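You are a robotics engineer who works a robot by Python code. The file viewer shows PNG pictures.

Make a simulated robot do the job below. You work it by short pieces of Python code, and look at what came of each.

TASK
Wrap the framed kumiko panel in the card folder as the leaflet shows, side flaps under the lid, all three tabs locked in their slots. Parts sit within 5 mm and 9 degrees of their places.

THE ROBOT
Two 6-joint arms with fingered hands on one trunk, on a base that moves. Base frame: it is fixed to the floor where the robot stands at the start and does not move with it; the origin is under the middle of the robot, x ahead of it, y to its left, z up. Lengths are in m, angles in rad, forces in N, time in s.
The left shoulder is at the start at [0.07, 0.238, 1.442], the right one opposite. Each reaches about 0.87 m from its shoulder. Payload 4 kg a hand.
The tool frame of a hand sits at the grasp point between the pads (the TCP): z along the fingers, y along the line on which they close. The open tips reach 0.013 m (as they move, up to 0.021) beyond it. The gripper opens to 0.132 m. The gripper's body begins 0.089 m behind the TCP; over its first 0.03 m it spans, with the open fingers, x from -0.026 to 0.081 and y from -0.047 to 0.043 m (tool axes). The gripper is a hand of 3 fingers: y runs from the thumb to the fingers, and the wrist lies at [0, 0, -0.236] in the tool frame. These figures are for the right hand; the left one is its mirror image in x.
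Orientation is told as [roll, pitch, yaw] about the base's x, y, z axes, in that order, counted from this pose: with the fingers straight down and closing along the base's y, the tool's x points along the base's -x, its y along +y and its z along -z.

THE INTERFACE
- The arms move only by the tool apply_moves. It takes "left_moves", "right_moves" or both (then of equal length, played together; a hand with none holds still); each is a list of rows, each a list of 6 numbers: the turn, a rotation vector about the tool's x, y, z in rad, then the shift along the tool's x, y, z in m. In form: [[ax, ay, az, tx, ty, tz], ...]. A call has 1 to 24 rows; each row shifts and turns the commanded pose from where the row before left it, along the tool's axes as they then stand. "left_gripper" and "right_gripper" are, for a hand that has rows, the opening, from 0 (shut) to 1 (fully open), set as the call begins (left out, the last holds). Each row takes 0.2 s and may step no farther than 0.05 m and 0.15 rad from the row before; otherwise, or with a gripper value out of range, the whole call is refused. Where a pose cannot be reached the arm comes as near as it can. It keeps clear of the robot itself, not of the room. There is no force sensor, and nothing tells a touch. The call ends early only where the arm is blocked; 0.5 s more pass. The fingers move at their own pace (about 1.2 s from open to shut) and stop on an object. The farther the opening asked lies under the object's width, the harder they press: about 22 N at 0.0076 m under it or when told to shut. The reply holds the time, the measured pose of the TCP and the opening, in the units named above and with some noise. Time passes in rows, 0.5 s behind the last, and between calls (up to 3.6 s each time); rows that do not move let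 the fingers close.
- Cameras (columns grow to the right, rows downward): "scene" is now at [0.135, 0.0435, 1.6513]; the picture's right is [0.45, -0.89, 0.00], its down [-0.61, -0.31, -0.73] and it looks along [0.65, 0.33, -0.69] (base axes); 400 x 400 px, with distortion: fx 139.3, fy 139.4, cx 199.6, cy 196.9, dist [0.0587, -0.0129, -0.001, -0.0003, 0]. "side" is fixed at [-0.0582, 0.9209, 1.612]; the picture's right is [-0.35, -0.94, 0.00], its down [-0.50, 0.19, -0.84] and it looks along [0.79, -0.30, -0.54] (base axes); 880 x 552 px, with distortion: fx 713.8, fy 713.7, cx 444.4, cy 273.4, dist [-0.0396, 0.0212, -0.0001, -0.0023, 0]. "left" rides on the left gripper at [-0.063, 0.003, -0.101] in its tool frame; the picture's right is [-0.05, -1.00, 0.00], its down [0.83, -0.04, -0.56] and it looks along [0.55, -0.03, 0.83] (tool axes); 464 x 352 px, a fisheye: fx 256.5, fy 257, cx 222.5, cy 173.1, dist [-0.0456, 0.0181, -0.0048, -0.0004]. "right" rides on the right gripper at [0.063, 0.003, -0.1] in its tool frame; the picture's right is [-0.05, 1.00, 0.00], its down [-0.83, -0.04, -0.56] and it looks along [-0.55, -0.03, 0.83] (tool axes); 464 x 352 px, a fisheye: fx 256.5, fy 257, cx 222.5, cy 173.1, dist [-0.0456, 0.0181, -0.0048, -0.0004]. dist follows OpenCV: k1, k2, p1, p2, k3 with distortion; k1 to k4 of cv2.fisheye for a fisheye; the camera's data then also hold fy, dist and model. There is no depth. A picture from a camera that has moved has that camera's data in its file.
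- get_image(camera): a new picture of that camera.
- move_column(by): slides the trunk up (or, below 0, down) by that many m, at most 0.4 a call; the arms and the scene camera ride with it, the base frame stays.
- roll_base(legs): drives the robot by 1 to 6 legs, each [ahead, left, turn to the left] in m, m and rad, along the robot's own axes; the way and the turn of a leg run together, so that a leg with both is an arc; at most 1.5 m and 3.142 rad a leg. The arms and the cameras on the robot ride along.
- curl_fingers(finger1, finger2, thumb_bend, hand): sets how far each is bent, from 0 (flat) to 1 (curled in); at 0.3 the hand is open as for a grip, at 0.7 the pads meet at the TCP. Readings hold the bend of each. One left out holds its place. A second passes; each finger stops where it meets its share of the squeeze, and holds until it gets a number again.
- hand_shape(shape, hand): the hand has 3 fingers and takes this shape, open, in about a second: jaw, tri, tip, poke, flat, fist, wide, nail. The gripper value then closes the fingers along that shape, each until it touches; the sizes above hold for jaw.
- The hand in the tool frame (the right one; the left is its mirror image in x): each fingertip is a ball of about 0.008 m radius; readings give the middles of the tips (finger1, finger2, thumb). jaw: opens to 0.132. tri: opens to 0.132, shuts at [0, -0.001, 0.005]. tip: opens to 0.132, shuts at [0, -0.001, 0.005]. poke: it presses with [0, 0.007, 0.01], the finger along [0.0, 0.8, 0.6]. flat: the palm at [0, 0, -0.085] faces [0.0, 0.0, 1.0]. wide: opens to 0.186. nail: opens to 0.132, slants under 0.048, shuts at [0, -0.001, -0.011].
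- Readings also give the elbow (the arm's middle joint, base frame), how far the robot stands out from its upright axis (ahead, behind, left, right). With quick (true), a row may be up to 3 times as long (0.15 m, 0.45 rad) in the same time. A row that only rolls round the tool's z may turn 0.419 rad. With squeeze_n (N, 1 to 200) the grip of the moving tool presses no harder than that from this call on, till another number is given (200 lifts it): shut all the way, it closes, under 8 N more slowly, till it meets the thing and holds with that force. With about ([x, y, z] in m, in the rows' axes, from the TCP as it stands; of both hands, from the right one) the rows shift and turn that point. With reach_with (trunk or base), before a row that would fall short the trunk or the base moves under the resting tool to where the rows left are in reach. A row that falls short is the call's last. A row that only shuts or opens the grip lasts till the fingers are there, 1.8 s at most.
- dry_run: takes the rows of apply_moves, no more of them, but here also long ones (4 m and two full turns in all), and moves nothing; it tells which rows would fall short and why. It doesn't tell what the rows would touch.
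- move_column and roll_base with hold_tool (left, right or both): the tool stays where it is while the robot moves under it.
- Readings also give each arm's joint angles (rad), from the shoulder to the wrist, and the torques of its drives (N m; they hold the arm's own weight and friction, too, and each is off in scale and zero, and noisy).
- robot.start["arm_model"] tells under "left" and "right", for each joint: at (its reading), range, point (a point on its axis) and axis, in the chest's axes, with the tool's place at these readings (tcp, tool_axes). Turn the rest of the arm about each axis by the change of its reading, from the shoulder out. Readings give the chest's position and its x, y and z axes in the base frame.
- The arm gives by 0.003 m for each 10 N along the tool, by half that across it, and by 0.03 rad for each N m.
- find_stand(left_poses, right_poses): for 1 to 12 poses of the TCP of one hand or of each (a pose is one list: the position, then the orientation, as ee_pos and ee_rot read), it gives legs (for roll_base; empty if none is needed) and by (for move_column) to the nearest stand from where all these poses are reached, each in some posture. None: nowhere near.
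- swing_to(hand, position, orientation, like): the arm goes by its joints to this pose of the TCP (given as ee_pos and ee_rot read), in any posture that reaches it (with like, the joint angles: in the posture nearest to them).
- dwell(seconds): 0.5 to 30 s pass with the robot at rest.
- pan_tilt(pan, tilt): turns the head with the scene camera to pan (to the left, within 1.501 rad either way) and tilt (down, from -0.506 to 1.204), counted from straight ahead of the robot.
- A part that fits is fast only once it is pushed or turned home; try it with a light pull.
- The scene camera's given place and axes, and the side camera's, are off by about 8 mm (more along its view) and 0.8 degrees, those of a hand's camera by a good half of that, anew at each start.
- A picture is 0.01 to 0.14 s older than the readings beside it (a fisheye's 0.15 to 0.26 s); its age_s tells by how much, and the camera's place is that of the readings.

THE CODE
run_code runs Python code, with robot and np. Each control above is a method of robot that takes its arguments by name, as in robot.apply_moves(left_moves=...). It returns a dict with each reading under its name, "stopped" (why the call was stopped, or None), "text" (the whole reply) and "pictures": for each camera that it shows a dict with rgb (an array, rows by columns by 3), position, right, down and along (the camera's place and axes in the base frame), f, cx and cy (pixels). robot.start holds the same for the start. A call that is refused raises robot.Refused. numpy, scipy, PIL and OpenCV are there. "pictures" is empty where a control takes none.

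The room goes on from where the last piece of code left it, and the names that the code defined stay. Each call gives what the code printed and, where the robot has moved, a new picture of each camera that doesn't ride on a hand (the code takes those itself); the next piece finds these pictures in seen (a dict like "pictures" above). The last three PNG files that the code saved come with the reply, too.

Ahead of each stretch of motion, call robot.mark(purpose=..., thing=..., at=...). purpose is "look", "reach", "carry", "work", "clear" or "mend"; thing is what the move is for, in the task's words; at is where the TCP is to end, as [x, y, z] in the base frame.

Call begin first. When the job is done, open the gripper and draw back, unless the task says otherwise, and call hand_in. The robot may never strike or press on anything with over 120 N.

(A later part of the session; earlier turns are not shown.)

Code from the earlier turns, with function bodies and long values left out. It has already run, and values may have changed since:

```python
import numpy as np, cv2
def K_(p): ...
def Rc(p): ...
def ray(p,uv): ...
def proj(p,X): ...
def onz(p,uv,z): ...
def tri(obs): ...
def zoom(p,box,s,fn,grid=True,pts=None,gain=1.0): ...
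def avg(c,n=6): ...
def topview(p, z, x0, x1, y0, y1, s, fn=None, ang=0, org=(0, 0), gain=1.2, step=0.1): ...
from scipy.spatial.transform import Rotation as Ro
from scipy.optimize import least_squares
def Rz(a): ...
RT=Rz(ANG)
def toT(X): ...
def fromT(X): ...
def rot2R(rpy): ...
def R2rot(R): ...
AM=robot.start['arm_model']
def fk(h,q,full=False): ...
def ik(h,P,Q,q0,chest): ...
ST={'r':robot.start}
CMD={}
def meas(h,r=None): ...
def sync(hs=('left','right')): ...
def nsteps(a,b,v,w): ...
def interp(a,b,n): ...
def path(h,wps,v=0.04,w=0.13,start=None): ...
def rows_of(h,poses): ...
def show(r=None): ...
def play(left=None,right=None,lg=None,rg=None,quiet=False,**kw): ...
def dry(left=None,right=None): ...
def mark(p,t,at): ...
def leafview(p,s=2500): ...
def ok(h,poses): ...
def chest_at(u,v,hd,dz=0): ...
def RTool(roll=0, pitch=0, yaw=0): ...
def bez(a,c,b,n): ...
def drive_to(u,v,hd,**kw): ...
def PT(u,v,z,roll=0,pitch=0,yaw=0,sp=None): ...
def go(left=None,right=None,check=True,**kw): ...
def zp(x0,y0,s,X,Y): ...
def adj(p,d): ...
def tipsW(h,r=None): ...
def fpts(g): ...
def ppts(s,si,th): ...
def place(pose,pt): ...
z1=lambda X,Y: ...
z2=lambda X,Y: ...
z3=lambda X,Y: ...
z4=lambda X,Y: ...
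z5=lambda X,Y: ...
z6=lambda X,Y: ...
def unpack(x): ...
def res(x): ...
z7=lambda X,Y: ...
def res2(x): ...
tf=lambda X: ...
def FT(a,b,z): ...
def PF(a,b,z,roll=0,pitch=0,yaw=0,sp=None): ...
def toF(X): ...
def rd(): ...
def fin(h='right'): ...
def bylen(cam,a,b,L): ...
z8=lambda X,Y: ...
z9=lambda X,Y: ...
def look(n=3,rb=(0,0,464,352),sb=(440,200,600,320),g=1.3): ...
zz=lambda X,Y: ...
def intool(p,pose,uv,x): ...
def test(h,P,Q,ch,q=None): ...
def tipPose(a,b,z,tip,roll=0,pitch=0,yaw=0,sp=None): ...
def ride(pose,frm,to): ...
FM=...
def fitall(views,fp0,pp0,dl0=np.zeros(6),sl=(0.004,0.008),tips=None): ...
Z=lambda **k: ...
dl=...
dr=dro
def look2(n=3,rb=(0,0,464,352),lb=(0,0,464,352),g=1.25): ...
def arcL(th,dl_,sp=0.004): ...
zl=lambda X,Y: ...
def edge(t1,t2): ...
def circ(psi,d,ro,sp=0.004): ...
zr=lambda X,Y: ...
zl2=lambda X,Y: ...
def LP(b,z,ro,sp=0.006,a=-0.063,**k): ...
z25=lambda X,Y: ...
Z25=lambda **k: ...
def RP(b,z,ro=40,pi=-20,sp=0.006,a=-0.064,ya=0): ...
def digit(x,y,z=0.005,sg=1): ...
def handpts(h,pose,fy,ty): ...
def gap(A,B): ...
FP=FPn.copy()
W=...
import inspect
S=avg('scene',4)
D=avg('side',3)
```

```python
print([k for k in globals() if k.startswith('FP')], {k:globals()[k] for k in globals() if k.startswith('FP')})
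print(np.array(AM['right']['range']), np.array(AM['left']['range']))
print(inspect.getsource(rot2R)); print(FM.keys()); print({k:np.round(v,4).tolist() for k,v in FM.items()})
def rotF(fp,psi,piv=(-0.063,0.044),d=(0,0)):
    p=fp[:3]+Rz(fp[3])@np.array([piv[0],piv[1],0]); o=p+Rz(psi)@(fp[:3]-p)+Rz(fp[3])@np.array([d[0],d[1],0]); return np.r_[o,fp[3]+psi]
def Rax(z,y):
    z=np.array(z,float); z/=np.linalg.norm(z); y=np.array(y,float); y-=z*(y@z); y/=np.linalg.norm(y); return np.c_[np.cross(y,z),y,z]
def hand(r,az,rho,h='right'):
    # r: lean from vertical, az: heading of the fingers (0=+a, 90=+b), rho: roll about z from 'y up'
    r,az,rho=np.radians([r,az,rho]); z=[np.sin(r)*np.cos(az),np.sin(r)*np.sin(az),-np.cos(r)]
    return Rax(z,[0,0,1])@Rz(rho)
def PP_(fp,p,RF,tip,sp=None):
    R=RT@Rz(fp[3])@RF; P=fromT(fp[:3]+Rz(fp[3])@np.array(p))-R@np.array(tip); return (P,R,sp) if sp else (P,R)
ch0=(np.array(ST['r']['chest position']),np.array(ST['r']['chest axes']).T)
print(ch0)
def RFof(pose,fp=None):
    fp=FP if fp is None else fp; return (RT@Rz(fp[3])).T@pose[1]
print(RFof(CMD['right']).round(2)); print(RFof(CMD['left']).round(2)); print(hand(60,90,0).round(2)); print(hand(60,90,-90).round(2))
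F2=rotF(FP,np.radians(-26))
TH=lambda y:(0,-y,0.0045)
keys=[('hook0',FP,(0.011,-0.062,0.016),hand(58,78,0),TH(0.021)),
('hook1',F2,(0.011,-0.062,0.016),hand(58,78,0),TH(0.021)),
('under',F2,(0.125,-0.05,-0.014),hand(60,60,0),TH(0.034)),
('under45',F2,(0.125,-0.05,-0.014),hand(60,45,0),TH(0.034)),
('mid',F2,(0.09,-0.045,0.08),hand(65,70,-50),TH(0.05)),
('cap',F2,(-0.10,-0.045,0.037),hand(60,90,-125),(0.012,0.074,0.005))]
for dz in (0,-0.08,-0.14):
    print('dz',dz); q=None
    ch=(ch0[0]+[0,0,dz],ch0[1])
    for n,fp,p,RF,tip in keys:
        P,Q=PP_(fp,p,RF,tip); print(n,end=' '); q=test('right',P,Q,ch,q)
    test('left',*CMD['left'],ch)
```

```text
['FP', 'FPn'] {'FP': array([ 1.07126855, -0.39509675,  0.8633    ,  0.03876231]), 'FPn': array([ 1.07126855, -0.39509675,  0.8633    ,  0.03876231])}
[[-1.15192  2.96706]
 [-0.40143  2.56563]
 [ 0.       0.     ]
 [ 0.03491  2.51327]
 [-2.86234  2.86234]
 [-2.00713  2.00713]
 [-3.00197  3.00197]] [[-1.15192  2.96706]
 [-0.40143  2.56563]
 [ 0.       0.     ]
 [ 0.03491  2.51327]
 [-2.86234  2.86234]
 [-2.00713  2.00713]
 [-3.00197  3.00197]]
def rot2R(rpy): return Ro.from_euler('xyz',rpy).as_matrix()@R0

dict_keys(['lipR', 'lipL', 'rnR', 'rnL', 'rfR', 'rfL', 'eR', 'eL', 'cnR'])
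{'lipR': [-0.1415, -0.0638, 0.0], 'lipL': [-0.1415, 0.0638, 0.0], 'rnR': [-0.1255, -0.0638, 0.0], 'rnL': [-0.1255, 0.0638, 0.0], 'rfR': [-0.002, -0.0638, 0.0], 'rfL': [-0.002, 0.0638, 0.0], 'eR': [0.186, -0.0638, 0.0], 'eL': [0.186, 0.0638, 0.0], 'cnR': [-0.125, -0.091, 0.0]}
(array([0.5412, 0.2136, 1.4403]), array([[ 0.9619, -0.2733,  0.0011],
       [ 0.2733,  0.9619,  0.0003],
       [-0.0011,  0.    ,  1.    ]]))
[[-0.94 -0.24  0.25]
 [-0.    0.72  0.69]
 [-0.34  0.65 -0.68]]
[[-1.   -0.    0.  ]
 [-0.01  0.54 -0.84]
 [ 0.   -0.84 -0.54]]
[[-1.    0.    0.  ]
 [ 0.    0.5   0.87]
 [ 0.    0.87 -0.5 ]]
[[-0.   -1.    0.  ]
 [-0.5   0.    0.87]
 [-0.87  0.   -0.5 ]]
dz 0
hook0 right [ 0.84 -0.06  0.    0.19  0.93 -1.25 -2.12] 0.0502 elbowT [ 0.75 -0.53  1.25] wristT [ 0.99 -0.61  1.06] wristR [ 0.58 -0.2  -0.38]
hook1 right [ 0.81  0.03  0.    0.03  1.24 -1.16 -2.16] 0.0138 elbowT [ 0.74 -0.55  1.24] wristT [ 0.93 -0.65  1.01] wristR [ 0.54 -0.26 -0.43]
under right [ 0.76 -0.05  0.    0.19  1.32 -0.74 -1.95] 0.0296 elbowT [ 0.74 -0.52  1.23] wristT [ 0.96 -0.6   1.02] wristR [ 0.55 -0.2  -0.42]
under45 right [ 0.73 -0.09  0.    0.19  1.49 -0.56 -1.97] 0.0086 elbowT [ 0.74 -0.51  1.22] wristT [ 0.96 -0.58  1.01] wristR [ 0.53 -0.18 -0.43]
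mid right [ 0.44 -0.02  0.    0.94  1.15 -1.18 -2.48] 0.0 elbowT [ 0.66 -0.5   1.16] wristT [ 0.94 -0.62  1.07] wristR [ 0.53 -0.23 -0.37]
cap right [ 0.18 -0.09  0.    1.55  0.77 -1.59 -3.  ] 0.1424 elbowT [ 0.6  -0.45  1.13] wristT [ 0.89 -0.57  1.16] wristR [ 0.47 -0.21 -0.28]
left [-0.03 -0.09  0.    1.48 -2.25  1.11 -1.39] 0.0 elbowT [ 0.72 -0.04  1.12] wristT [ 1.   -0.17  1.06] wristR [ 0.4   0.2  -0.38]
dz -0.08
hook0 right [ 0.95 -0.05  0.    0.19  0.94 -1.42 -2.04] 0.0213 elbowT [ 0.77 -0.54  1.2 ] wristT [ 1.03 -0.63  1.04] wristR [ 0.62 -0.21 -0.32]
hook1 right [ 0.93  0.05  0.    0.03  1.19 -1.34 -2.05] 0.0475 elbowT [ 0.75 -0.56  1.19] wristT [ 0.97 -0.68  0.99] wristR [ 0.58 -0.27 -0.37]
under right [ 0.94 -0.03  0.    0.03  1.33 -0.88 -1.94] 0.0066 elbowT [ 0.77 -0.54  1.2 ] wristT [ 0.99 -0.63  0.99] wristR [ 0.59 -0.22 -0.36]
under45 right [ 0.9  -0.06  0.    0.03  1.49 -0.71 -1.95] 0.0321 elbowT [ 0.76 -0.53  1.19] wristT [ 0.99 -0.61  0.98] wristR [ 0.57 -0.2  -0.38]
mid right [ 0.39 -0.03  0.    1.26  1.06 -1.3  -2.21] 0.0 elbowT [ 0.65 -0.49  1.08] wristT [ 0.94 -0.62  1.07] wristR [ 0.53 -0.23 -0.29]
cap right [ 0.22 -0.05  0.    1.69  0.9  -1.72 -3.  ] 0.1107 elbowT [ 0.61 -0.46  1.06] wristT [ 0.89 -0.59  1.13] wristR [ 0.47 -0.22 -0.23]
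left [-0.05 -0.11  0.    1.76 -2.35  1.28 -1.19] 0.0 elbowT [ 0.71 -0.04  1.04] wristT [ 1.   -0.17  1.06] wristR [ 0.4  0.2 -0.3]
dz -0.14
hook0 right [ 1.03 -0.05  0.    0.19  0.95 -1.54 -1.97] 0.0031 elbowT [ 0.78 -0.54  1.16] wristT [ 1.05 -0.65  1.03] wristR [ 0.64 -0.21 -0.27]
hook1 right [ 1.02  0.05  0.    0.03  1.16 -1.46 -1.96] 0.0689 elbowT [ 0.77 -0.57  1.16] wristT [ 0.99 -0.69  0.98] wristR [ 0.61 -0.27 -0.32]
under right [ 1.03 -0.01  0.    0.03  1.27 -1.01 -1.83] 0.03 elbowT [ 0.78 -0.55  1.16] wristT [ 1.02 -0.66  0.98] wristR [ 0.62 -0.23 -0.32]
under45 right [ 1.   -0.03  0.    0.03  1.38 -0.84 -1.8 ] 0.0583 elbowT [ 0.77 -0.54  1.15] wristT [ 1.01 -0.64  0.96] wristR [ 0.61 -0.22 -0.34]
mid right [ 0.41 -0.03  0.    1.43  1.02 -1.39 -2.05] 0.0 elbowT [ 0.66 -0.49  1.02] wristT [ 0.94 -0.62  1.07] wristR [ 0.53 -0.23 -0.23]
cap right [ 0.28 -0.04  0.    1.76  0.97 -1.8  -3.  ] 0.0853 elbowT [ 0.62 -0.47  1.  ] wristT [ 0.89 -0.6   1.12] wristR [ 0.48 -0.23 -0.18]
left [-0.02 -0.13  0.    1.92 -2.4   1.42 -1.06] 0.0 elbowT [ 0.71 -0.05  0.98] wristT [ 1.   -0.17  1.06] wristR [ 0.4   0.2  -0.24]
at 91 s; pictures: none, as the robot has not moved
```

```python
def test2(h,P,Q,ch,q0=None,pr=True):
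    best=None
    base=np.array(ST['r'][h+'_joint angles'],float)
    for j7 in (base[6],0.0,1.5,-1.5):
        q=base.copy() if q0 is None else np.array(q0); q[6]=j7; q[3]=max(q[3],0.9)
        q,e,pts=ik(h,P,Q,q,ch)
        if best is None or e<best[1]-1e-4: best=(q,e,pts)
        if e<1e-4: break
    q,e,pts=best; w=(pts[5]-ch[0])@ch[1]
    if pr: print(h[0],q.round(2),round(e,4),'elbT',toT(pts[3]).round(2),'wrT',toT(pts[5]).round(2),'wrR',w.round(3))
    return q
FI=lambda y,x=0:(x,y,0.005)
print(hand(60,90,90).round(2))
keys=[('hook0',FP,(0.011,-0.066,0.014),hand(55,78,100),FI(0.055,-0.012)),
('hook0b',FP,(0.011,-0.066,0.014),hand(55,90,110),FI(0.055,-0.012)),
('hook1',F2,(0.011,-0.066,0.014),hand(55,78,100),FI(0.055,-0.012)),
('under',F2,(0.125,-0.05,-0.014),hand(60,60,160),FI(0.034)),
('under45',F2,(0.125,-0.05,-0.014),hand(60,45,160),FI(0.034)),
('mid',F2,(0.09,-0.045,0.08),hand(65,70,110),FI(0.05)),
('cap',F2,(-0.10,-0.045,0.037),hand(60,90,55),TH(0.074))]
for dz in (0,-0.06,-0.12):
    print('dz',dz); ch=(ch0[0]+[0,0,dz],ch0[1])
    for n,fp,p,RF,tip in keys:
        P,Q=PP_(fp,p,RF,tip); print(n,end=' '); q=test2('right',P,Q,ch)
    test2('left',*CMD['left'],ch)
```

```text
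[[-0.    1.    0.  ]
 [ 0.5   0.    0.87]
 [ 0.87  0.   -0.5 ]]
dz 0
hook0 r [ 0.82 -0.04  0.    0.19  0.91 -1.34 -0.4 ] 0.0198 elbT [ 0.75 -0.53  1.24] wrT [ 0.98 -0.62  1.05] wrR [ 0.571 -0.214 -0.39 ]
hook0b r [ 0.86 -0.05  0.    0.19  0.8  -1.42 -0.3 ] 0.039 elbT [ 0.76 -0.53  1.25] wrT [ 1.   -0.62  1.07] wrR [ 0.588 -0.206 -0.367]
hook1 r [ 0.24  0.    0.    1.09  1.   -1.28  0.09] 0.0 elbT [ 0.61 -0.48  1.14] wrT [ 0.88 -0.6   1.03] wrR [ 0.473 -0.24  -0.407]
under r [ 0.75 -0.06  0.    0.19 -1.81  0.75 -2.31] 0.0241 elbT [ 0.74 -0.52  1.23] wrT [ 0.96 -0.6   1.02] wrR [ 0.544 -0.203 -0.422]
under45 r [ 0.71 -0.1   0.    0.19 -1.63  0.57 -2.35] 0.0043 elbT [ 0.73 -0.5   1.22] wrT [ 0.95 -0.57  1.  ] wrR [ 0.527 -0.179 -0.438]
mid r [ 0.41 -0.02  0.    0.93  1.17 -1.17  0.28] 0.0 elbT [ 0.66 -0.49  1.16] wrT [ 0.93 -0.62  1.06] wrR [ 0.524 -0.23  -0.379]
cap r [ 0.36 -0.01  0.    1.    1.05 -1.48 -0.8 ] 0.0 elbT [ 0.64 -0.49  1.15] wrT [ 0.92 -0.62  1.06] wrR [ 0.512 -0.235 -0.382]
l [-0.03 -0.09  0.    1.48 -2.25  1.11 -1.39] 0.0 elbT [ 0.72 -0.04  1.12] wrT [ 1.   -0.17  1.06] wrR [ 0.398  0.203 -0.384]
dz -0.06
hook0 r [ 0.78 -0.04  0.    0.43  0.9  -1.54 -0.25] 0.0 elbT [ 0.74 -0.53  1.17] wrT [ 1.   -0.63  1.03] wrR [ 0.597 -0.217 -0.346]
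hook0b r [ 0.94 -0.05  0.    0.19  0.81 -1.56 -0.24] 0.0178 elbT [ 0.77 -0.53  1.22] wrT [ 1.02 -0.63  1.05] wrR [ 0.615 -0.207 -0.326]
hook1 r [ 0.19  0.    0.    1.35  0.95 -1.4   0.26] 0.0 elbT [ 0.59 -0.47  1.07] wrT [ 0.88 -0.6   1.03] wrR [ 0.472 -0.24  -0.347]
under r [ 0.68 -0.04  0.    0.48 -1.97  0.91 -2.05] 0.0 elbT [ 0.72 -0.52  1.15] wrT [ 0.98 -0.62  1.  ] wrR [ 0.569 -0.213 -0.382]
under45 r [ 0.46 -0.11  0.    0.85 -2.17  0.72 -1.71] 0.0 elbT [ 0.68 -0.47  1.11] wrT [ 0.96 -0.57  1.  ] wrR [ 0.53  -0.181 -0.382]
mid r [ 0.36 -0.02  0.    1.2   1.09 -1.26  0.49] 0.0 elbT [ 0.64 -0.49  1.09] wrT [ 0.93 -0.62  1.06] wrR [ 0.524 -0.23  -0.319]
cap r [ 0.32 -0.01  0.    1.26  1.04 -1.58 -0.61] 0.0 elbT [ 0.63 -0.49  1.09] wrT [ 0.92 -0.62  1.06] wrR [ 0.512 -0.235 -0.322]
l [-0.05 -0.1   0.    1.7  -2.32  1.24 -1.24] 0.0 elbT [ 0.71 -0.04  1.06] wrT [ 1.   -0.17  1.06] wrR [ 0.398  0.203 -0.324]
dz -0.12
hook0 r [ 0.65 -0.04  0.    0.86  0.9  -1.72 -0.01] 0.0 elbT [ 0.71 -0.51  1.08] wrT [ 1.   -0.63  1.03] wrR [ 0.597 -0.217 -0.286]
hook0b r [ 0.96 -0.05  0.    0.3   0.83 -1.72 -0.14] 0.0 elbT [ 0.77 -0.54  1.16] wrT [ 1.04 -0.64  1.04] wrR [ 0.638 -0.206 -0.279]
hook1 r [ 0.19  0.    0.    1.55  0.94 -1.51  0.42] 0.0 elbT [ 0.59 -0.47  1.01] wrT [ 0.88 -0.6   1.03] wrR [ 0.472 -0.24  -0.287]
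under r [ 0.55 -0.05  0.    0.91 -2.16  1.05 -1.74] 0.0 elbT [ 0.69 -0.5   1.06] wrT [ 0.98 -0.62  1.  ] wrR [ 0.569 -0.213 -0.322]
under45 r [ 0.39 -0.12  0.    1.14 -2.37  0.86 -1.46] 0.0 elbT [ 0.66 -0.46  1.04] wrT [ 0.96 -0.57  1.  ] wrR [ 0.53  -0.181 -0.322]
mid r [ 0.36 -0.02  0.    1.39  1.04 -1.35  0.67] 0.0 elbT [ 0.64 -0.49  1.03] wrT [ 0.93 -0.62  1.06] wrR [ 0.524 -0.23  -0.259]
cap r [ 0.32 -0.01  0.    1.44  1.04 -1.68 -0.45] 0.0 elbT [ 0.63 -0.49  1.03] wrT [ 0.92 -0.62  1.06] wrR [ 0.511 -0.235 -0.262]
l [-0.03 -0.13  0.    1.87 -2.38  1.37 -1.1 ] 0.0 elbT [ 0.71 -0.05  1.  ] wrT [ 1.   -0.17  1.06] wrR [ 0.398  0.203 -0.264]
at 91 s; pictures: none, as the robot has not moved
```

```python
pre=PP_(FP,(0.018,-0.102,0.05),hand(58,80,0),TH(0.033),0.03)
mark('reach','card folder',pre[0])
r=robot.move_column(by=-0.10,hold_tool='both'); ST['r']=r; show(r); fin('left'); fin('right'); print(r['chest position'])
```

```text
left T [ 1.0066 -0.3689  0.9299] err mm [ 1.1 -0.6  2.4] rot err [ 0.005 -0.006 -0.005] w 0.0524 q [-0.05 -0.13  0.    1.84 -2.38  1.34 -1.14] elbow [ 0.71 -0.04  1.02]
right T [ 0.9704 -0.4098  0.9368] err mm [-0.3 -1.   2. ] rot err [-0.002 -0.001 -0.002] w 0.0568 q [ 0.26 -0.12  0.    1.58  0.74 -1.84 -1.94] elbow [ 0.63 -0.45  1.04]
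t 93.1 stopped None
tcpF [-0.0636  0.0287  0.0666] cmdF [-0.0647  0.0293  0.0642] tips [[-0.0121, 0.0322, 0.0056], [0.012, 0.0324, 0.0047], [0.0002, -0.0336, 0.0037]] tq [6.29, -1.39, 0.56, 7.13, 0.08, -0.01, -0.02]
 tipsF [[-0.0513, 0.0417, 0.0367], [-0.0755, 0.0425, 0.0369], [-0.064, 0.0071, 0.0927]]
tcpF [-0.1014 -0.0108  0.0735] cmdF [-0.1011 -0.0098  0.0715] tips [[0.0121, 0.0222, 0.0057], [-0.0117, 0.0202, 0.0045], [0.0004, -0.049, 0.0037]] tq [11.65, -2.91, 0.07, 4.92, 0.38, -0.19, 0.0]
 tipsF [[-0.1166, 0.0092, 0.0799], [-0.0941, 0.0069, 0.0876], [-0.0893, -0.0435, 0.0389]]
[0.5425, 0.2124, 1.3401]
at 93 s; pictures: scene, side
```

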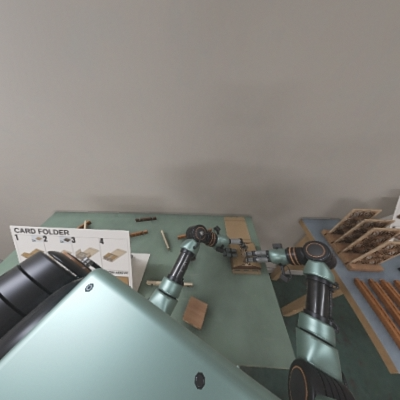

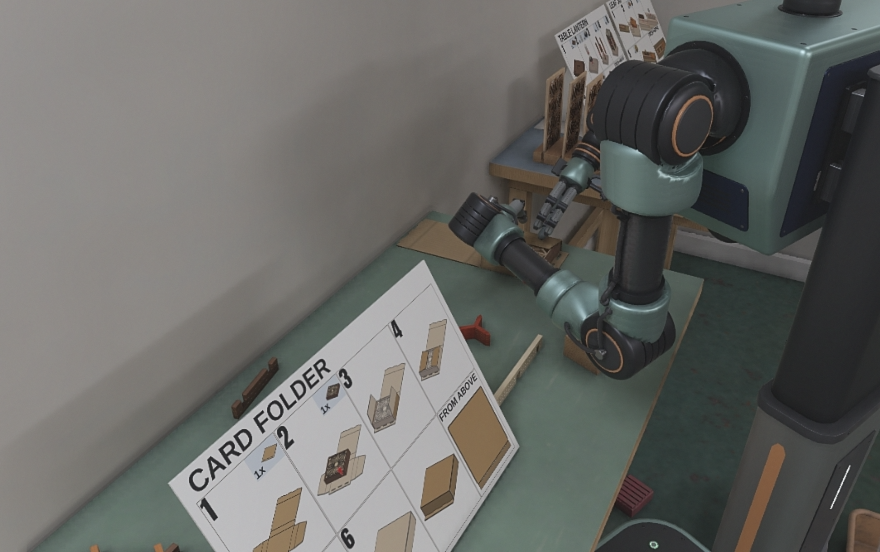

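```python
R0_=RFof(CMD['right'])
def slerpF(A,B,t): return A@Ro.from_rotvec(Ro.from_matrix(A.T@B).as_rotvec()*t).as_matrix()
RH=hand(58,80,0)
w=[PP_(FP,(-0.088,-0.060,0.056),R0_,TH(0.05),0.014),
   PP_(FP,(-0.080,-0.088,0.068),slerpF(R0_,RH,0.3),TH(0.045),0.02),
   PP_(FP,(-0.045,-0.108,0.062),slerpF(R0_,RH,0.7),TH(0.04),0.03),
   PP_(FP,(0.012,-0.108,0.052),RH,TH(0.04),0.03)]
go(right=w,rg=0.485); fin('right'); fin('left'); Rr,Ll=look2()
```

```text
NOT RUN right hand would fall short: row 9 (row 9: the arm is stretched; short by 0.017 m and 0.035 rad; the last pose is in reach with the trunk moved by -0.05 m; with reach_with the robot looks for a place from which the rows are in reach)
right fingertips at the last pose, as now bent (base frame): [[1.126, 0.344, 0.968], [1.146, 0.356, 0.967], [1.157, 0.318, 0.908]]
tcpF [-0.1014 -0.0108  0.0735] cmdF [-0.1011 -0.0098  0.0715] tips [[0.0121, 0.0222, 0.0057], [-0.0117, 0.0202, 0.0045], [0.0004, -0.049, 0.0037]] tq [11.65, -2.91, 0.07, 4.92, 0.38, -0.19, 0.0]
 tipsF [[-0.1166, 0.0092, 0.0799], [-0.0941, 0.0069, 0.0876], [-0.0893, -0.0435, 0.0389]]
tcpF [-0.0636  0.0287  0.0666] cmdF [-0.0647  0.0293  0.0642] tips [[-0.0121, 0.0322, 0.0056], [0.012, 0.0324, 0.0047], [0.0002, -0.0336, 0.0037]] tq [6.29, -1.39, 0.56, 7.13, 0.08, -0.01, -0.02]
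 tipsF [[-0.0513, 0.0417, 0.0367], [-0.0755, 0.0425, 0.0369], [-0.064, 0.0071, 0.0927]]
at 93 s; pictures: scene, side, a.png, b.png
```

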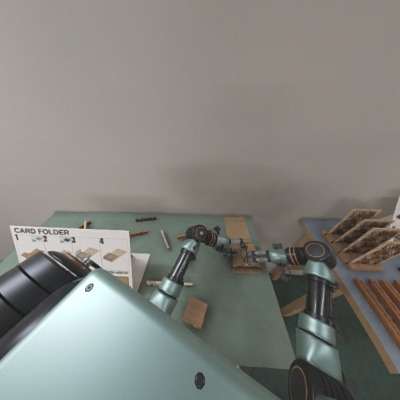

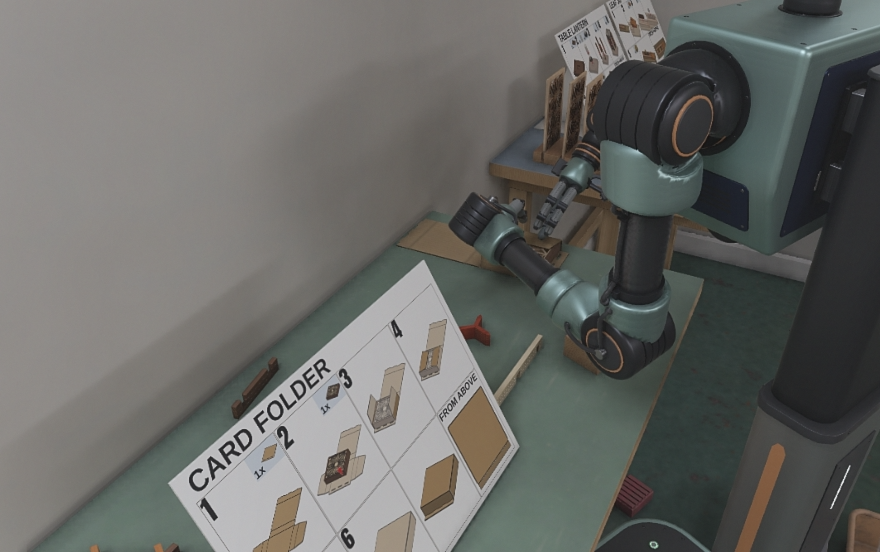

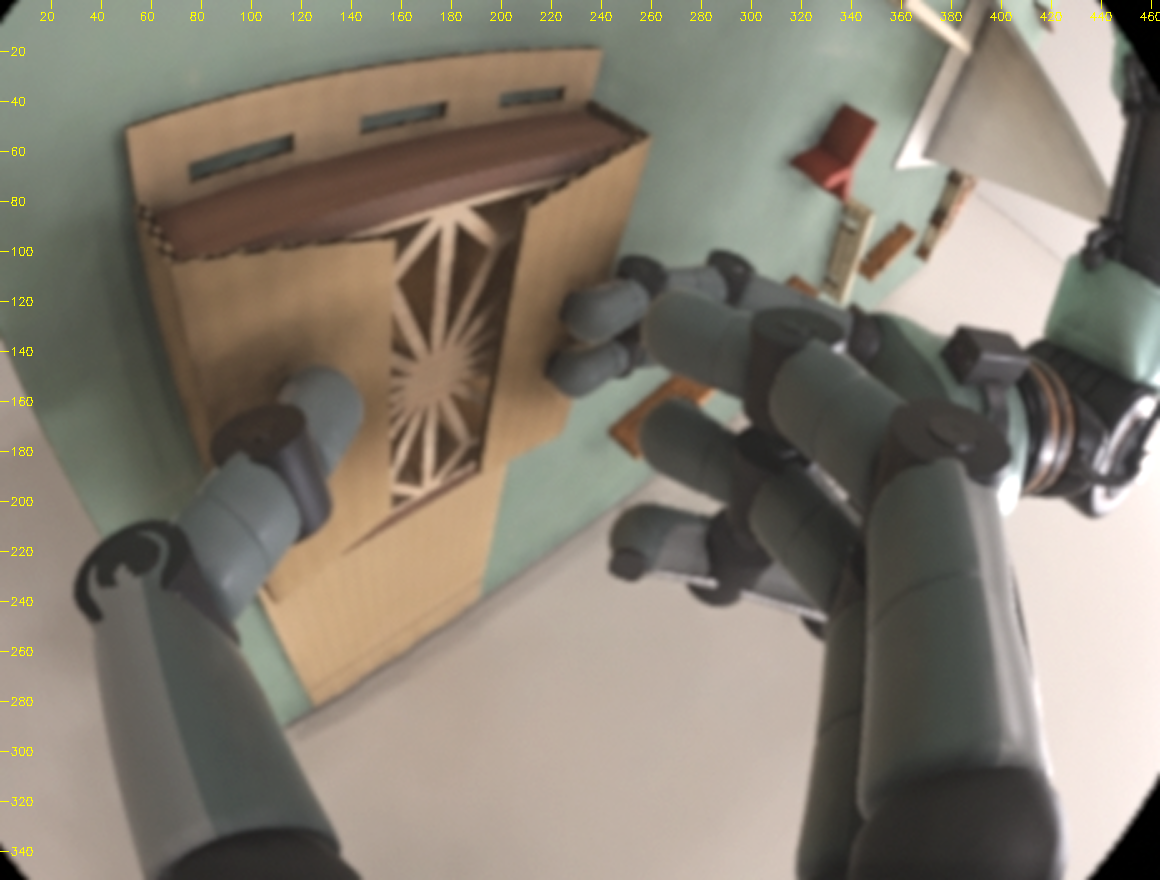

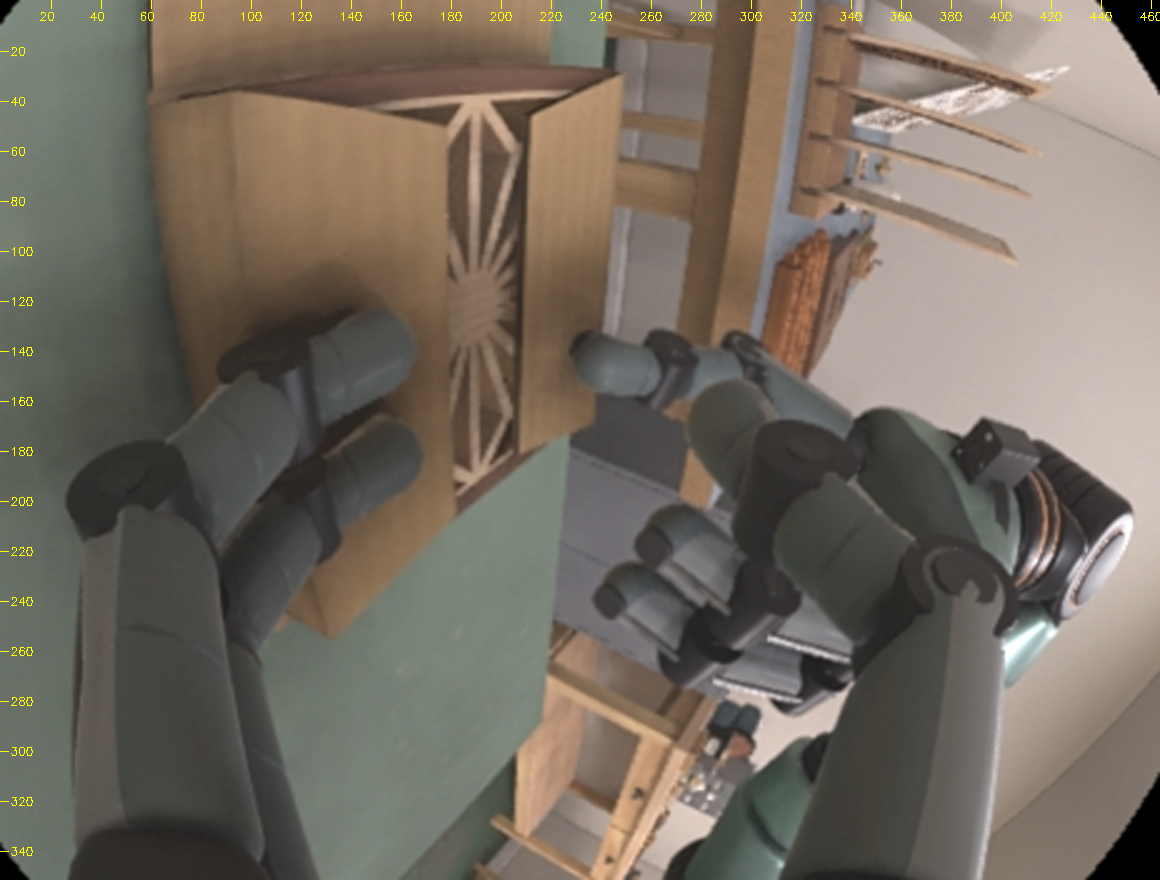

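```python
chn=(np.array(ST['r']['chest position']),np.array(ST['r']['chest axes']).T)
RH=hand(60,68,0)
for p in [(0.012,-0.105,0.052),(0.012,-0.06,0.035)]: test2('right',*PP_(FP,p,RH,TH(0.04)),chn)
test2('right',*PP_(F2,(0.005,-0.06,0.035),hand(60,85,0),TH(0.04)),chn)
w=[PP_(FP,(-0.088,-0.060,0.056),R0_,TH(0.05),0.014),
   PP_(FP,(-0.080,-0.088,0.068),slerpF(R0_,RH,0.3),TH(0.045),0.02),
   PP_(FP,(-0.045,-0.105,0.062),slerpF(R0_,RH,0.7),TH(0.04),0.03),
   PP_(FP,(0.010,-0.105,0.052),RH,TH(0.04),0.03)]
go(right=w,rg=0.485); fin('right'); fin('left'); Rr,Ll=look2()
```

```text
r [ 0.85  0.01  0.    0.56  1.04 -1.57 -1.76] 0.0 elbT [ 0.75 -0.55  1.15] wrT [ 1.02 -0.68  1.07] wrR [ 0.633 -0.245 -0.269]
r [ 0.74 -0.06  0.    0.7   1.   -1.54 -1.7 ] 0.0 elbT [ 0.73 -0.52  1.12] wrT [ 1.02 -0.63  1.05] wrR [ 0.613 -0.205 -0.286]
r [ 0.41  0.02  0.    1.24  1.06 -1.55 -1.47] 0.0 elbT [ 0.65 -0.51  1.06] wrT [ 0.94 -0.64  1.05] wrR [ 0.539 -0.249 -0.286]
left T [ 1.0059 -0.3702  0.9306] err mm [ 0.4 -1.9  3.1] rot err [ 0.005 -0.004 -0.005] w 0.0537 q [-0.05 -0.13  0.    1.84 -2.38  1.34 -1.14] elbow [ 0.71 -0.04  1.02]
right T [ 1.0907 -0.4864  0.9531] err mm [-0.1 -1.9  0.9] rot err [0.006 0.003 0.003] w 0.0646 q [ 0.8   0.02  0.    0.65  1.05 -1.6  -1.72] elbow [ 0.74 -0.55  1.14]
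t 95.8 stopped None
tcpF [ 0.0158 -0.0919  0.0898] cmdF [ 0.016  -0.0901  0.0889] tips [[0.0125, 0.0397, -0.0006], [-0.0113, 0.0407, -0.0004], [0.0001, -0.0416, -0.0009]] tq [21.96, -0.73, -0.02, 7.09, 0.65, -0.18, 0.02]
 tipsF [[0.0115, -0.0696, 0.1246], [0.0339, -0.0778, 0.1253], [0.0076, -0.1117, 0.0541]]
tcpF [-0.0644  0.0274  0.0673] cmdF [-0.0647  0.0293  0.0642] tips [[-0.0115, 0.0337, 0.0062], [0.0112, 0.0347, 0.0062], [0.0002, -0.0336, 0.0037]] tq [5.74, -0.52, 0.93, 5.24, -0.04, 0.15, -0.01]
 tipsF [[-0.0527, 0.0408, 0.0358], [-0.0754, 0.0413, 0.0348], [-0.0646, 0.0059, 0.0934]]
at 96 s; pictures: scene, side, a.png, b.png
```

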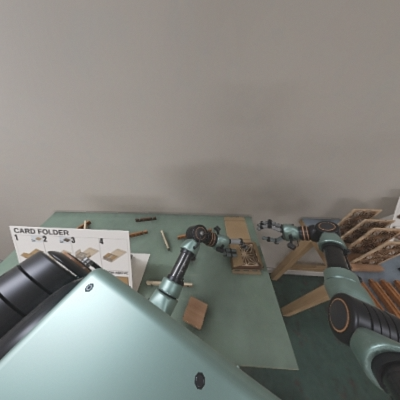

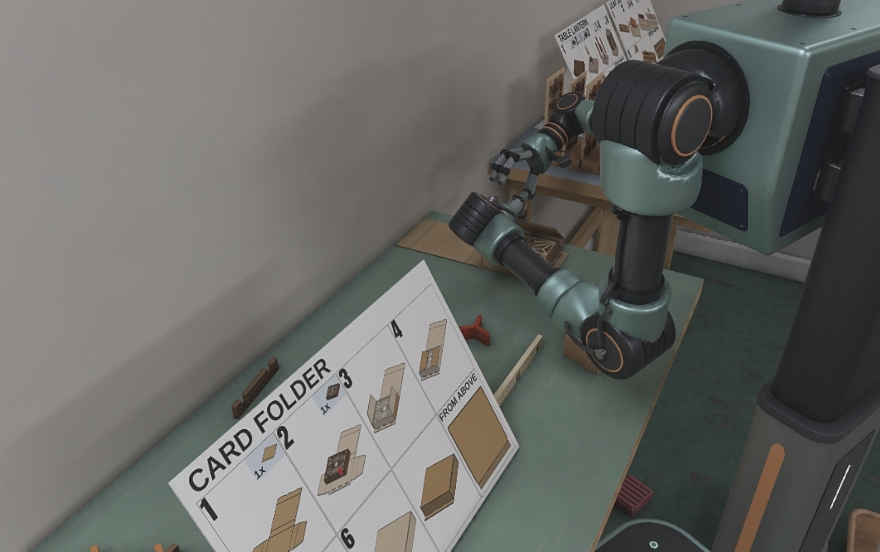

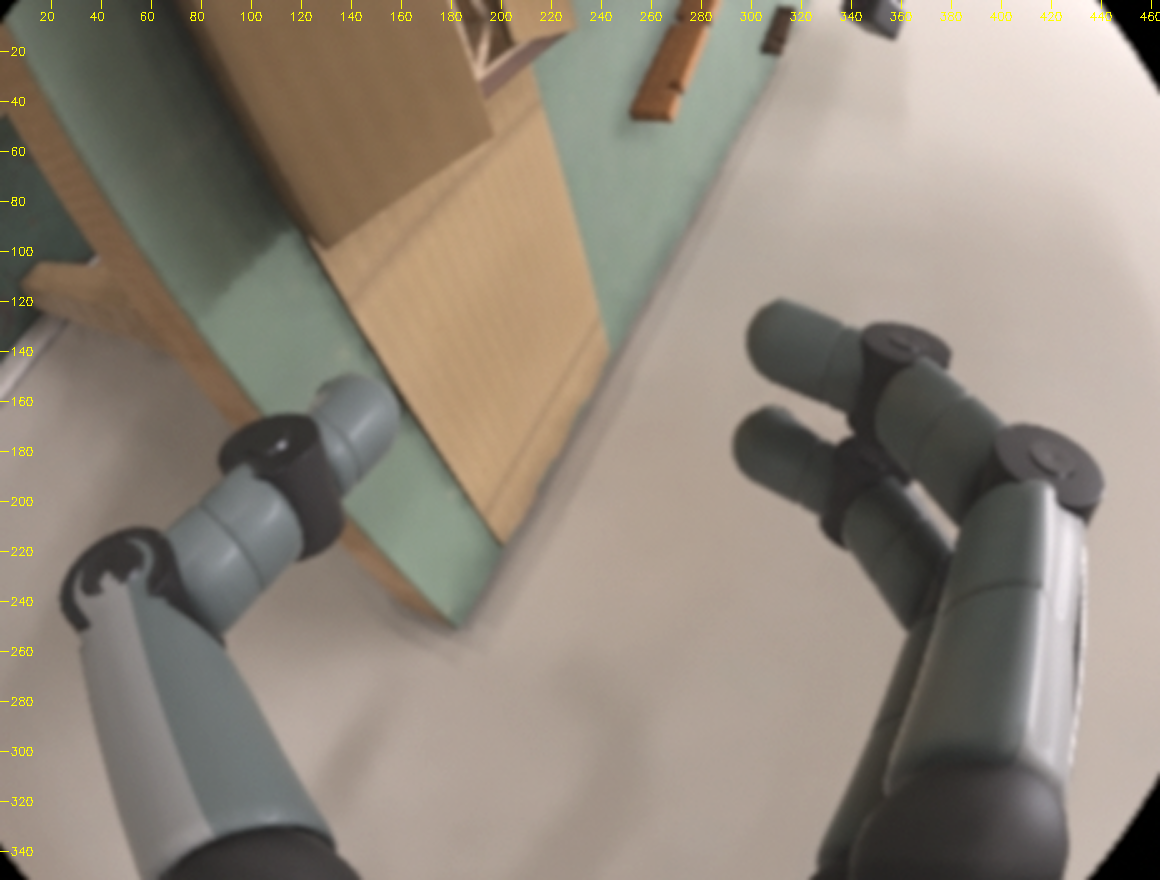

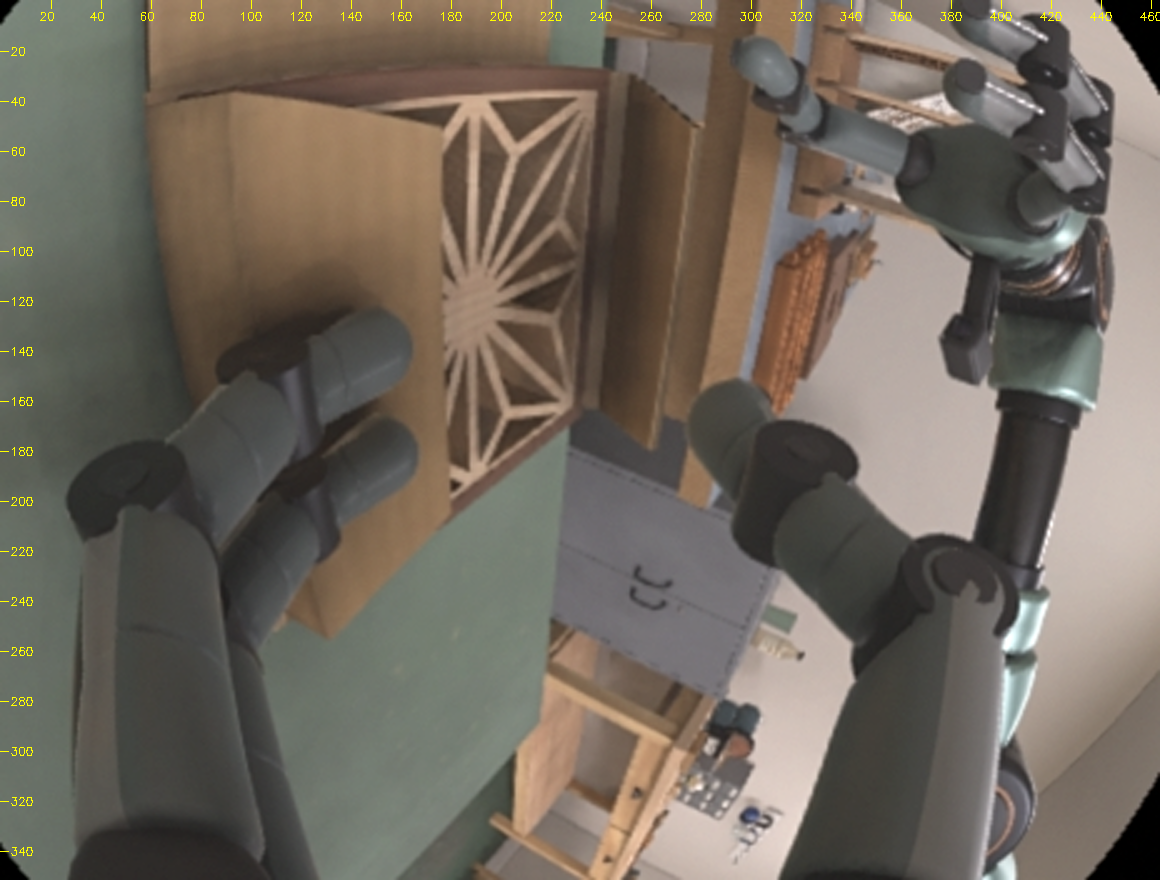

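```python
print(dr,dl)
cR=adj(Rr,dr); cL=adj(Ll,dl)
def tri2(a,b,cR=None,cL=None):
    o=[]
    def f(X): return np.r_[proj(cR,fromT(FT(*X)))[0]-z25(*a),proj(cL,fromT(FT(*X)))[0]-z25(*b)]
    s=least_squares(f,[-0.02,-0.03,0.03],x_scale=0.01); return s.x.round(4),s.fun.round(1)
print('tip',tri2((493,135),(697,125),cR,cL)); print('knee',tri2((328,249),(632,75),cR,cL))
def pF(c,X): return ((proj(c,fromT(FT(*X)))[0]+0.5)*2.5).round()
for X in [(0.186,-0.0638,0),(0.186,0.0638,0),(0.031,-0.0638,0),(0.031,0.0638,0),(0,-0.0638,0)]: print(X,pF(cR,X))
for X in [(0,0.0638,0),(-0.1255,0.0638,0.027),(-0.1415,0.0638,0)]: print(X,pF(cL,X))
print('thumb in L',((proj(cL,tipsW('right')[2])[0]+.5)*2.5).round())
for XY in [(460,627),(250,420),(130,260),(20,80)]: print('table end',toF(onz(cR,z25(*XY),0.8605)).round(4))
```

```text
[-0.00202335  0.00320018  0.00158244 -0.00447649  0.00489534  0.00469266] [ 0.00097887 -0.00348747  0.00311679 -0.00327156 -0.00197528 -0.00550105]
tip (array([-0.0146, -0.0487,  0.0573]), array([-0., -0.,  0., -0.]))
knee (array([-0.0031, -0.0777,  0.023 ]), array([-0.3, -0.5,  0.4, -0.7]))
(0.186, -0.0638, 0) [508. 540.]
(0.186, 0.0638, 0) [614. 346.]
(0.031, -0.0638, 0) [357. 300.]
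(0.031, 0.0638, 0) [548.  97.]
(0, -0.0638, 0) [310. 220.]
(0, 0.0638, 0) [149.  90.]
(-0.1255, 0.0638, 0.027) [321. 649.]
(-0.1415, 0.0638, 0) [273. 632.]
thumb in L [761.  61.]
table end [[ 0.1912 -0.1113 -0.0028]]
table end [[ 0.0294 -0.112  -0.0028]]
table end [[-0.0282 -0.1097 -0.0028]]
table end [[-0.0797 -0.1077 -0.0028]]
at 96 s; pictures: none, as the robot has not moved
```

```python
PIV=(-0.064,0.041); TT=(0,-0.0416,-0.001)
def hook(psi,az,a=0.004,b=-0.058,z=0.037,sp=0.012): return PP_(rotF(FP,np.radians(psi),PIV),(a,b,z),hand(60,az,0),TT,sp)
w=[PP_(FP,(0.018,-0.085,0.042),hand(60,69,0),TT,0.02),hook(0,71,a=0.016,sp=0.015),hook(0,72,a=0.006),hook(-4,75),hook(-8,78),hook(-12,81,a=0.003)]
mark('work','card folder',hook(-27,88)[0])
go(right=w); fin('right'); fin('left'); Rr,Ll=look2()
```

```text
left T [ 1.0052 -0.3684  0.9299] err mm [-0.3 -0.1  2.4] rot err [ 0.002 -0.002 -0.005] w 0.0529 q [-0.05 -0.13  0.    1.84 -2.38  1.34 -1.14] elbow [ 0.71 -0.05  1.02]
right T [ 1.0612 -0.4477  0.9353] err mm [-0.8 -2.7 -0.5] rot err [ 0.005 -0.003  0.003] w 0.0643 q [ 0.61 -0.03  0.    0.93  1.03 -1.63 -1.65] elbow [ 0.71 -0.51  1.09]
t 98.1 stopped None
tcpF [-0.0121 -0.0522  0.072 ] cmdF [-0.0113 -0.0495  0.0725] tips [[0.0125, 0.0397, -0.0006], [-0.0113, 0.0407, -0.0004], [0.0001, -0.0416, -0.0009]] tq [20.35, -1.07, 0.07, 6.45, 0.67, -0.13, -0.02]
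 tipsF [[-0.0171, -0.0299, 0.1068], [0.0054, -0.0377, 0.1076], [-0.0198, -0.0722, 0.0363]]
tcpF [-0.065   0.0293  0.0666] cmdF [-0.0647  0.0293  0.0642] tips [[-0.0115, 0.0324, 0.0054], [0.0126, 0.0331, 0.0056], [0.0002, -0.0336, 0.0037]] tq [6.23, -0.71, 0.39, 6.63, -0.16, 0.12, 0.02]
 tipsF [[-0.0534, 0.0424, 0.0365], [-0.0775, 0.0426, 0.0358], [-0.0652, 0.0078, 0.0927]]
at 99 s; pictures: scene, side, a.png, b.png
```

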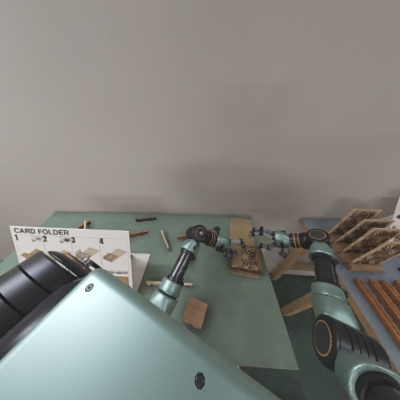

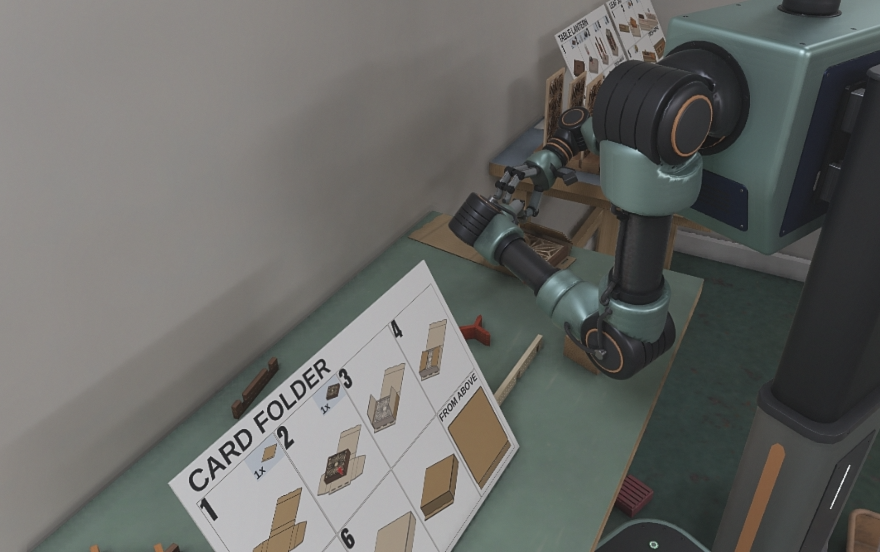

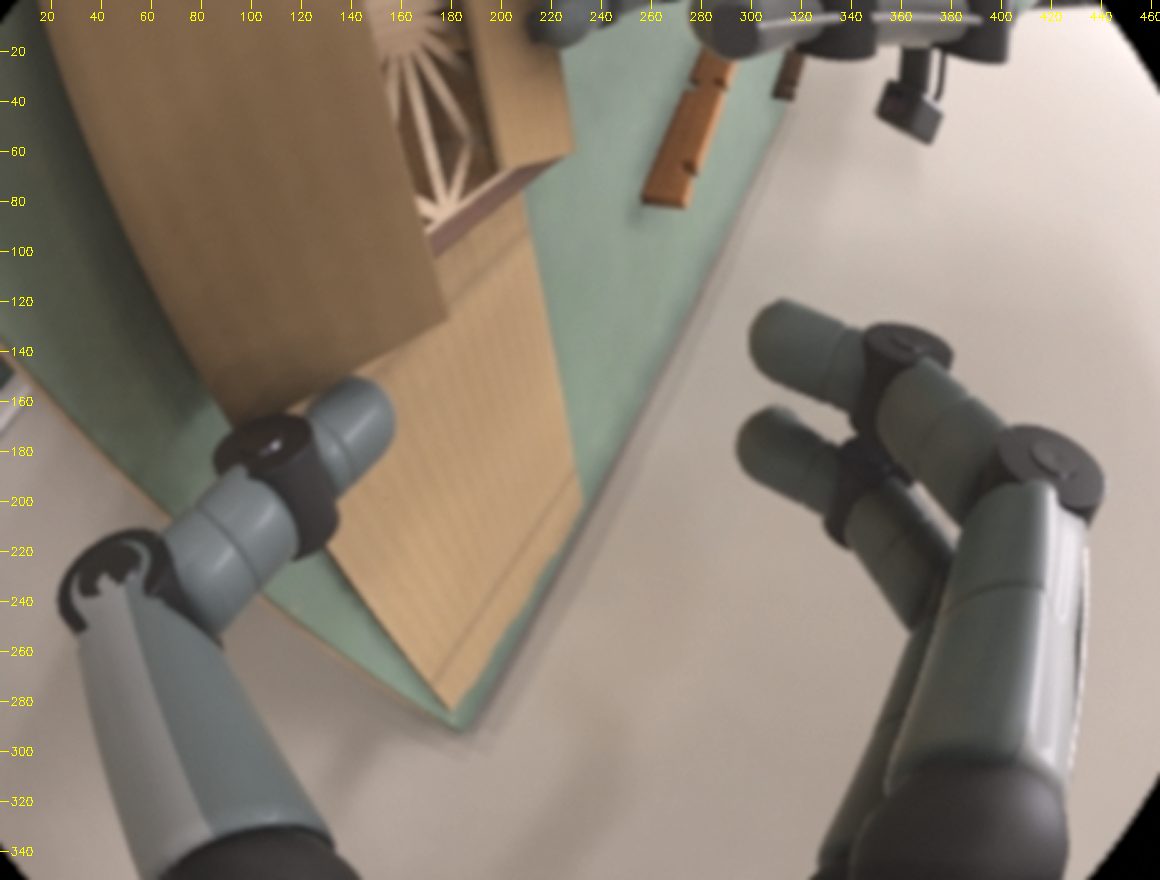

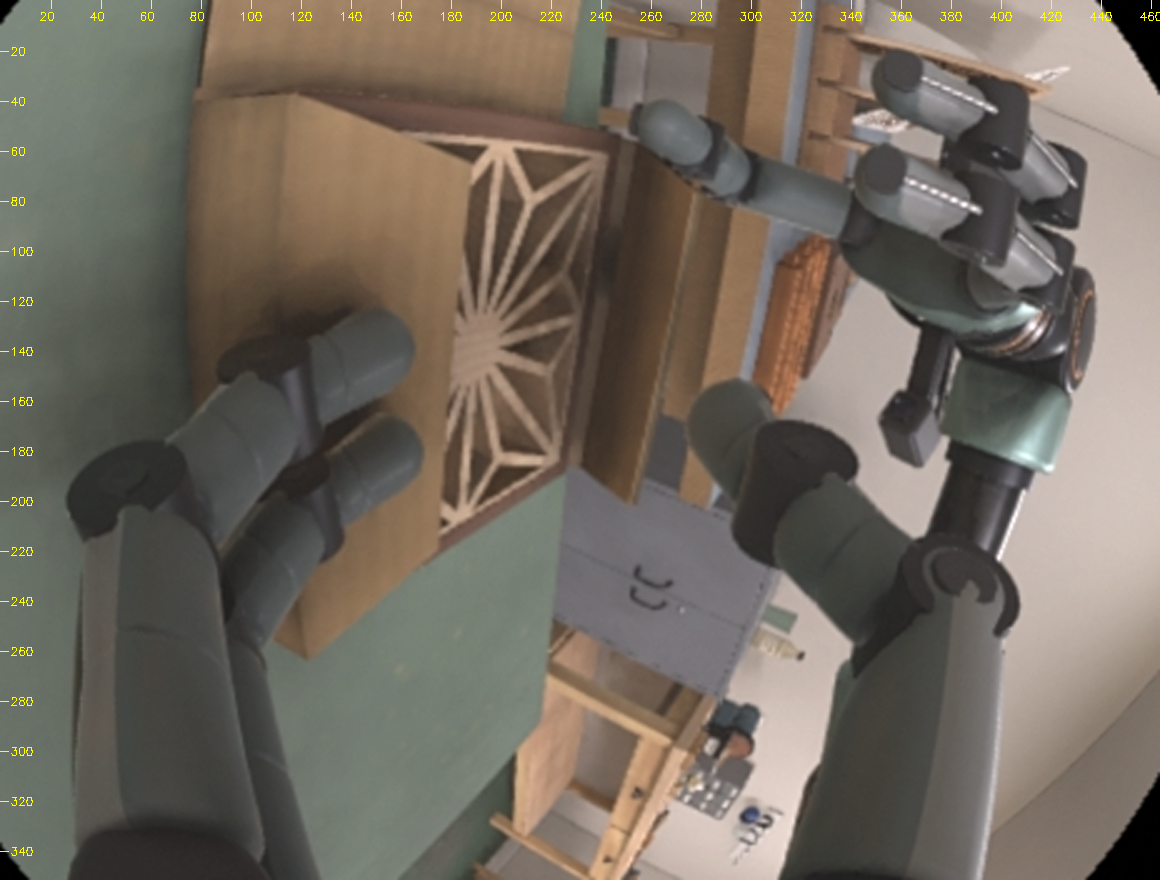

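```python
def fitF(obs,fp0):
    def f(x):
        fp=np.r_[x[0],x[1],0.8633,x[2]]
        return np.concatenate([proj(c,fromT(fp[:3]+Rz(fp[3])@np.array(X)))[0]-z25(*XY) for c,X,XY in obs])
    s=least_squares(f,[fp0[0],fp0[1],fp0[3]],x_scale=0.01,loss='soft_l1',f_scale=1.5); fp=np.r_[s.x[0],s.x[1],0.8633,s.x[2]]
    print(fp.round(4),'turn',np.degrees(fp[3]-FP[3]).round(1),'res',s.fun.round(1)); return fp
def inF(fp,X): return (toT(X)-fp[:3])@Rz(fp[3])
cR=adj(Rr,dr); cL=adj(Ll,dl)
F1=fitF([(cR,(0.186,-0.0638,0),(452,710)),(cR,(0.186,0.0638,0),(582,503)),(cR,(0.031,0.0638,0),(528,233)),(cL,(0,0.0638,0),(197,90))],FP)
print(inF(F1,tipsW('left')).round(4),inF(F1,tipsW('right')).round(4))
```

```text
[ 1.0577 -0.4039  0.8633 -0.141 ] turn -10.3 res [-1.3 -0.3  0.5 -0.2  2.5 -3.4  0.9 -0.7]
[[-0.048   0.0429  0.0365]
 [-0.0718  0.0388  0.0358]
 [-0.0534  0.0067  0.0927]] [[ 0.0007 -0.0218  0.1068]
 [ 0.0242 -0.0255  0.1076]
 [ 0.0056 -0.0639  0.0363]]
at 99 s; pictures: none, as the robot has not moved
```

```python
w=[hook(p,az,a=0.003,b=-0.056) for p,az in ((-16,83),(-20,85),(-24,86),(-27,87),(-29,88))]
go(right=w); fin('right'); fin('left'); Rr,Ll=look2()
```

```text
left T [ 1.0045 -0.3681  0.9289] err mm [-1.   0.2  1.4] rot err [ 0.005  0.    -0.004] w 0.055 q [-0.05 -0.13  0.    1.84 -2.38  1.34 -1.14] elbow [ 0.71 -0.05  1.02]
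right T [ 1.0314 -0.4549  0.9369] err mm [-0.9 -0.5  1.1] rot err [-0.    -0.004  0.003] w 0.0642 q [ 0.38  0.02  0.    1.29  1.06 -1.56 -1.46] elbow [ 0.64 -0.5   1.05]
t 100.0 stopped None
tcpF [-0.0422 -0.0582  0.0736] cmdF [-0.0413 -0.0577  0.0725] tips [[0.0125, 0.0397, -0.0006], [-0.0113, 0.0407, -0.0004], [0.0002, -0.0413, -0.0016]] tq [15.7, -1.31, 0.06, 6.87, 0.6, -0.32, 0.08]
 tipsF [[-0.0432, -0.0352, 0.1083], [-0.0224, -0.0468, 0.1091], [-0.0535, -0.0771, 0.0386]]
tcpF [-0.0656  0.0296  0.0656] cmdF [-0.0647  0.0293  0.0642] tips [[-0.0118, 0.0343, 0.0027], [0.0119, 0.0315, 0.0042], [0.0002, -0.0336, 0.0037]] tq [6.84, -1.03, 0.34, 7.16, -0.16, -0.32, -0.14]
 tipsF [[-0.0539, 0.0462, 0.0354], [-0.0776, 0.0433, 0.037], [-0.0658, 0.0081, 0.0917]]
at 100 s; pictures: scene, side, a.png, b.png
```

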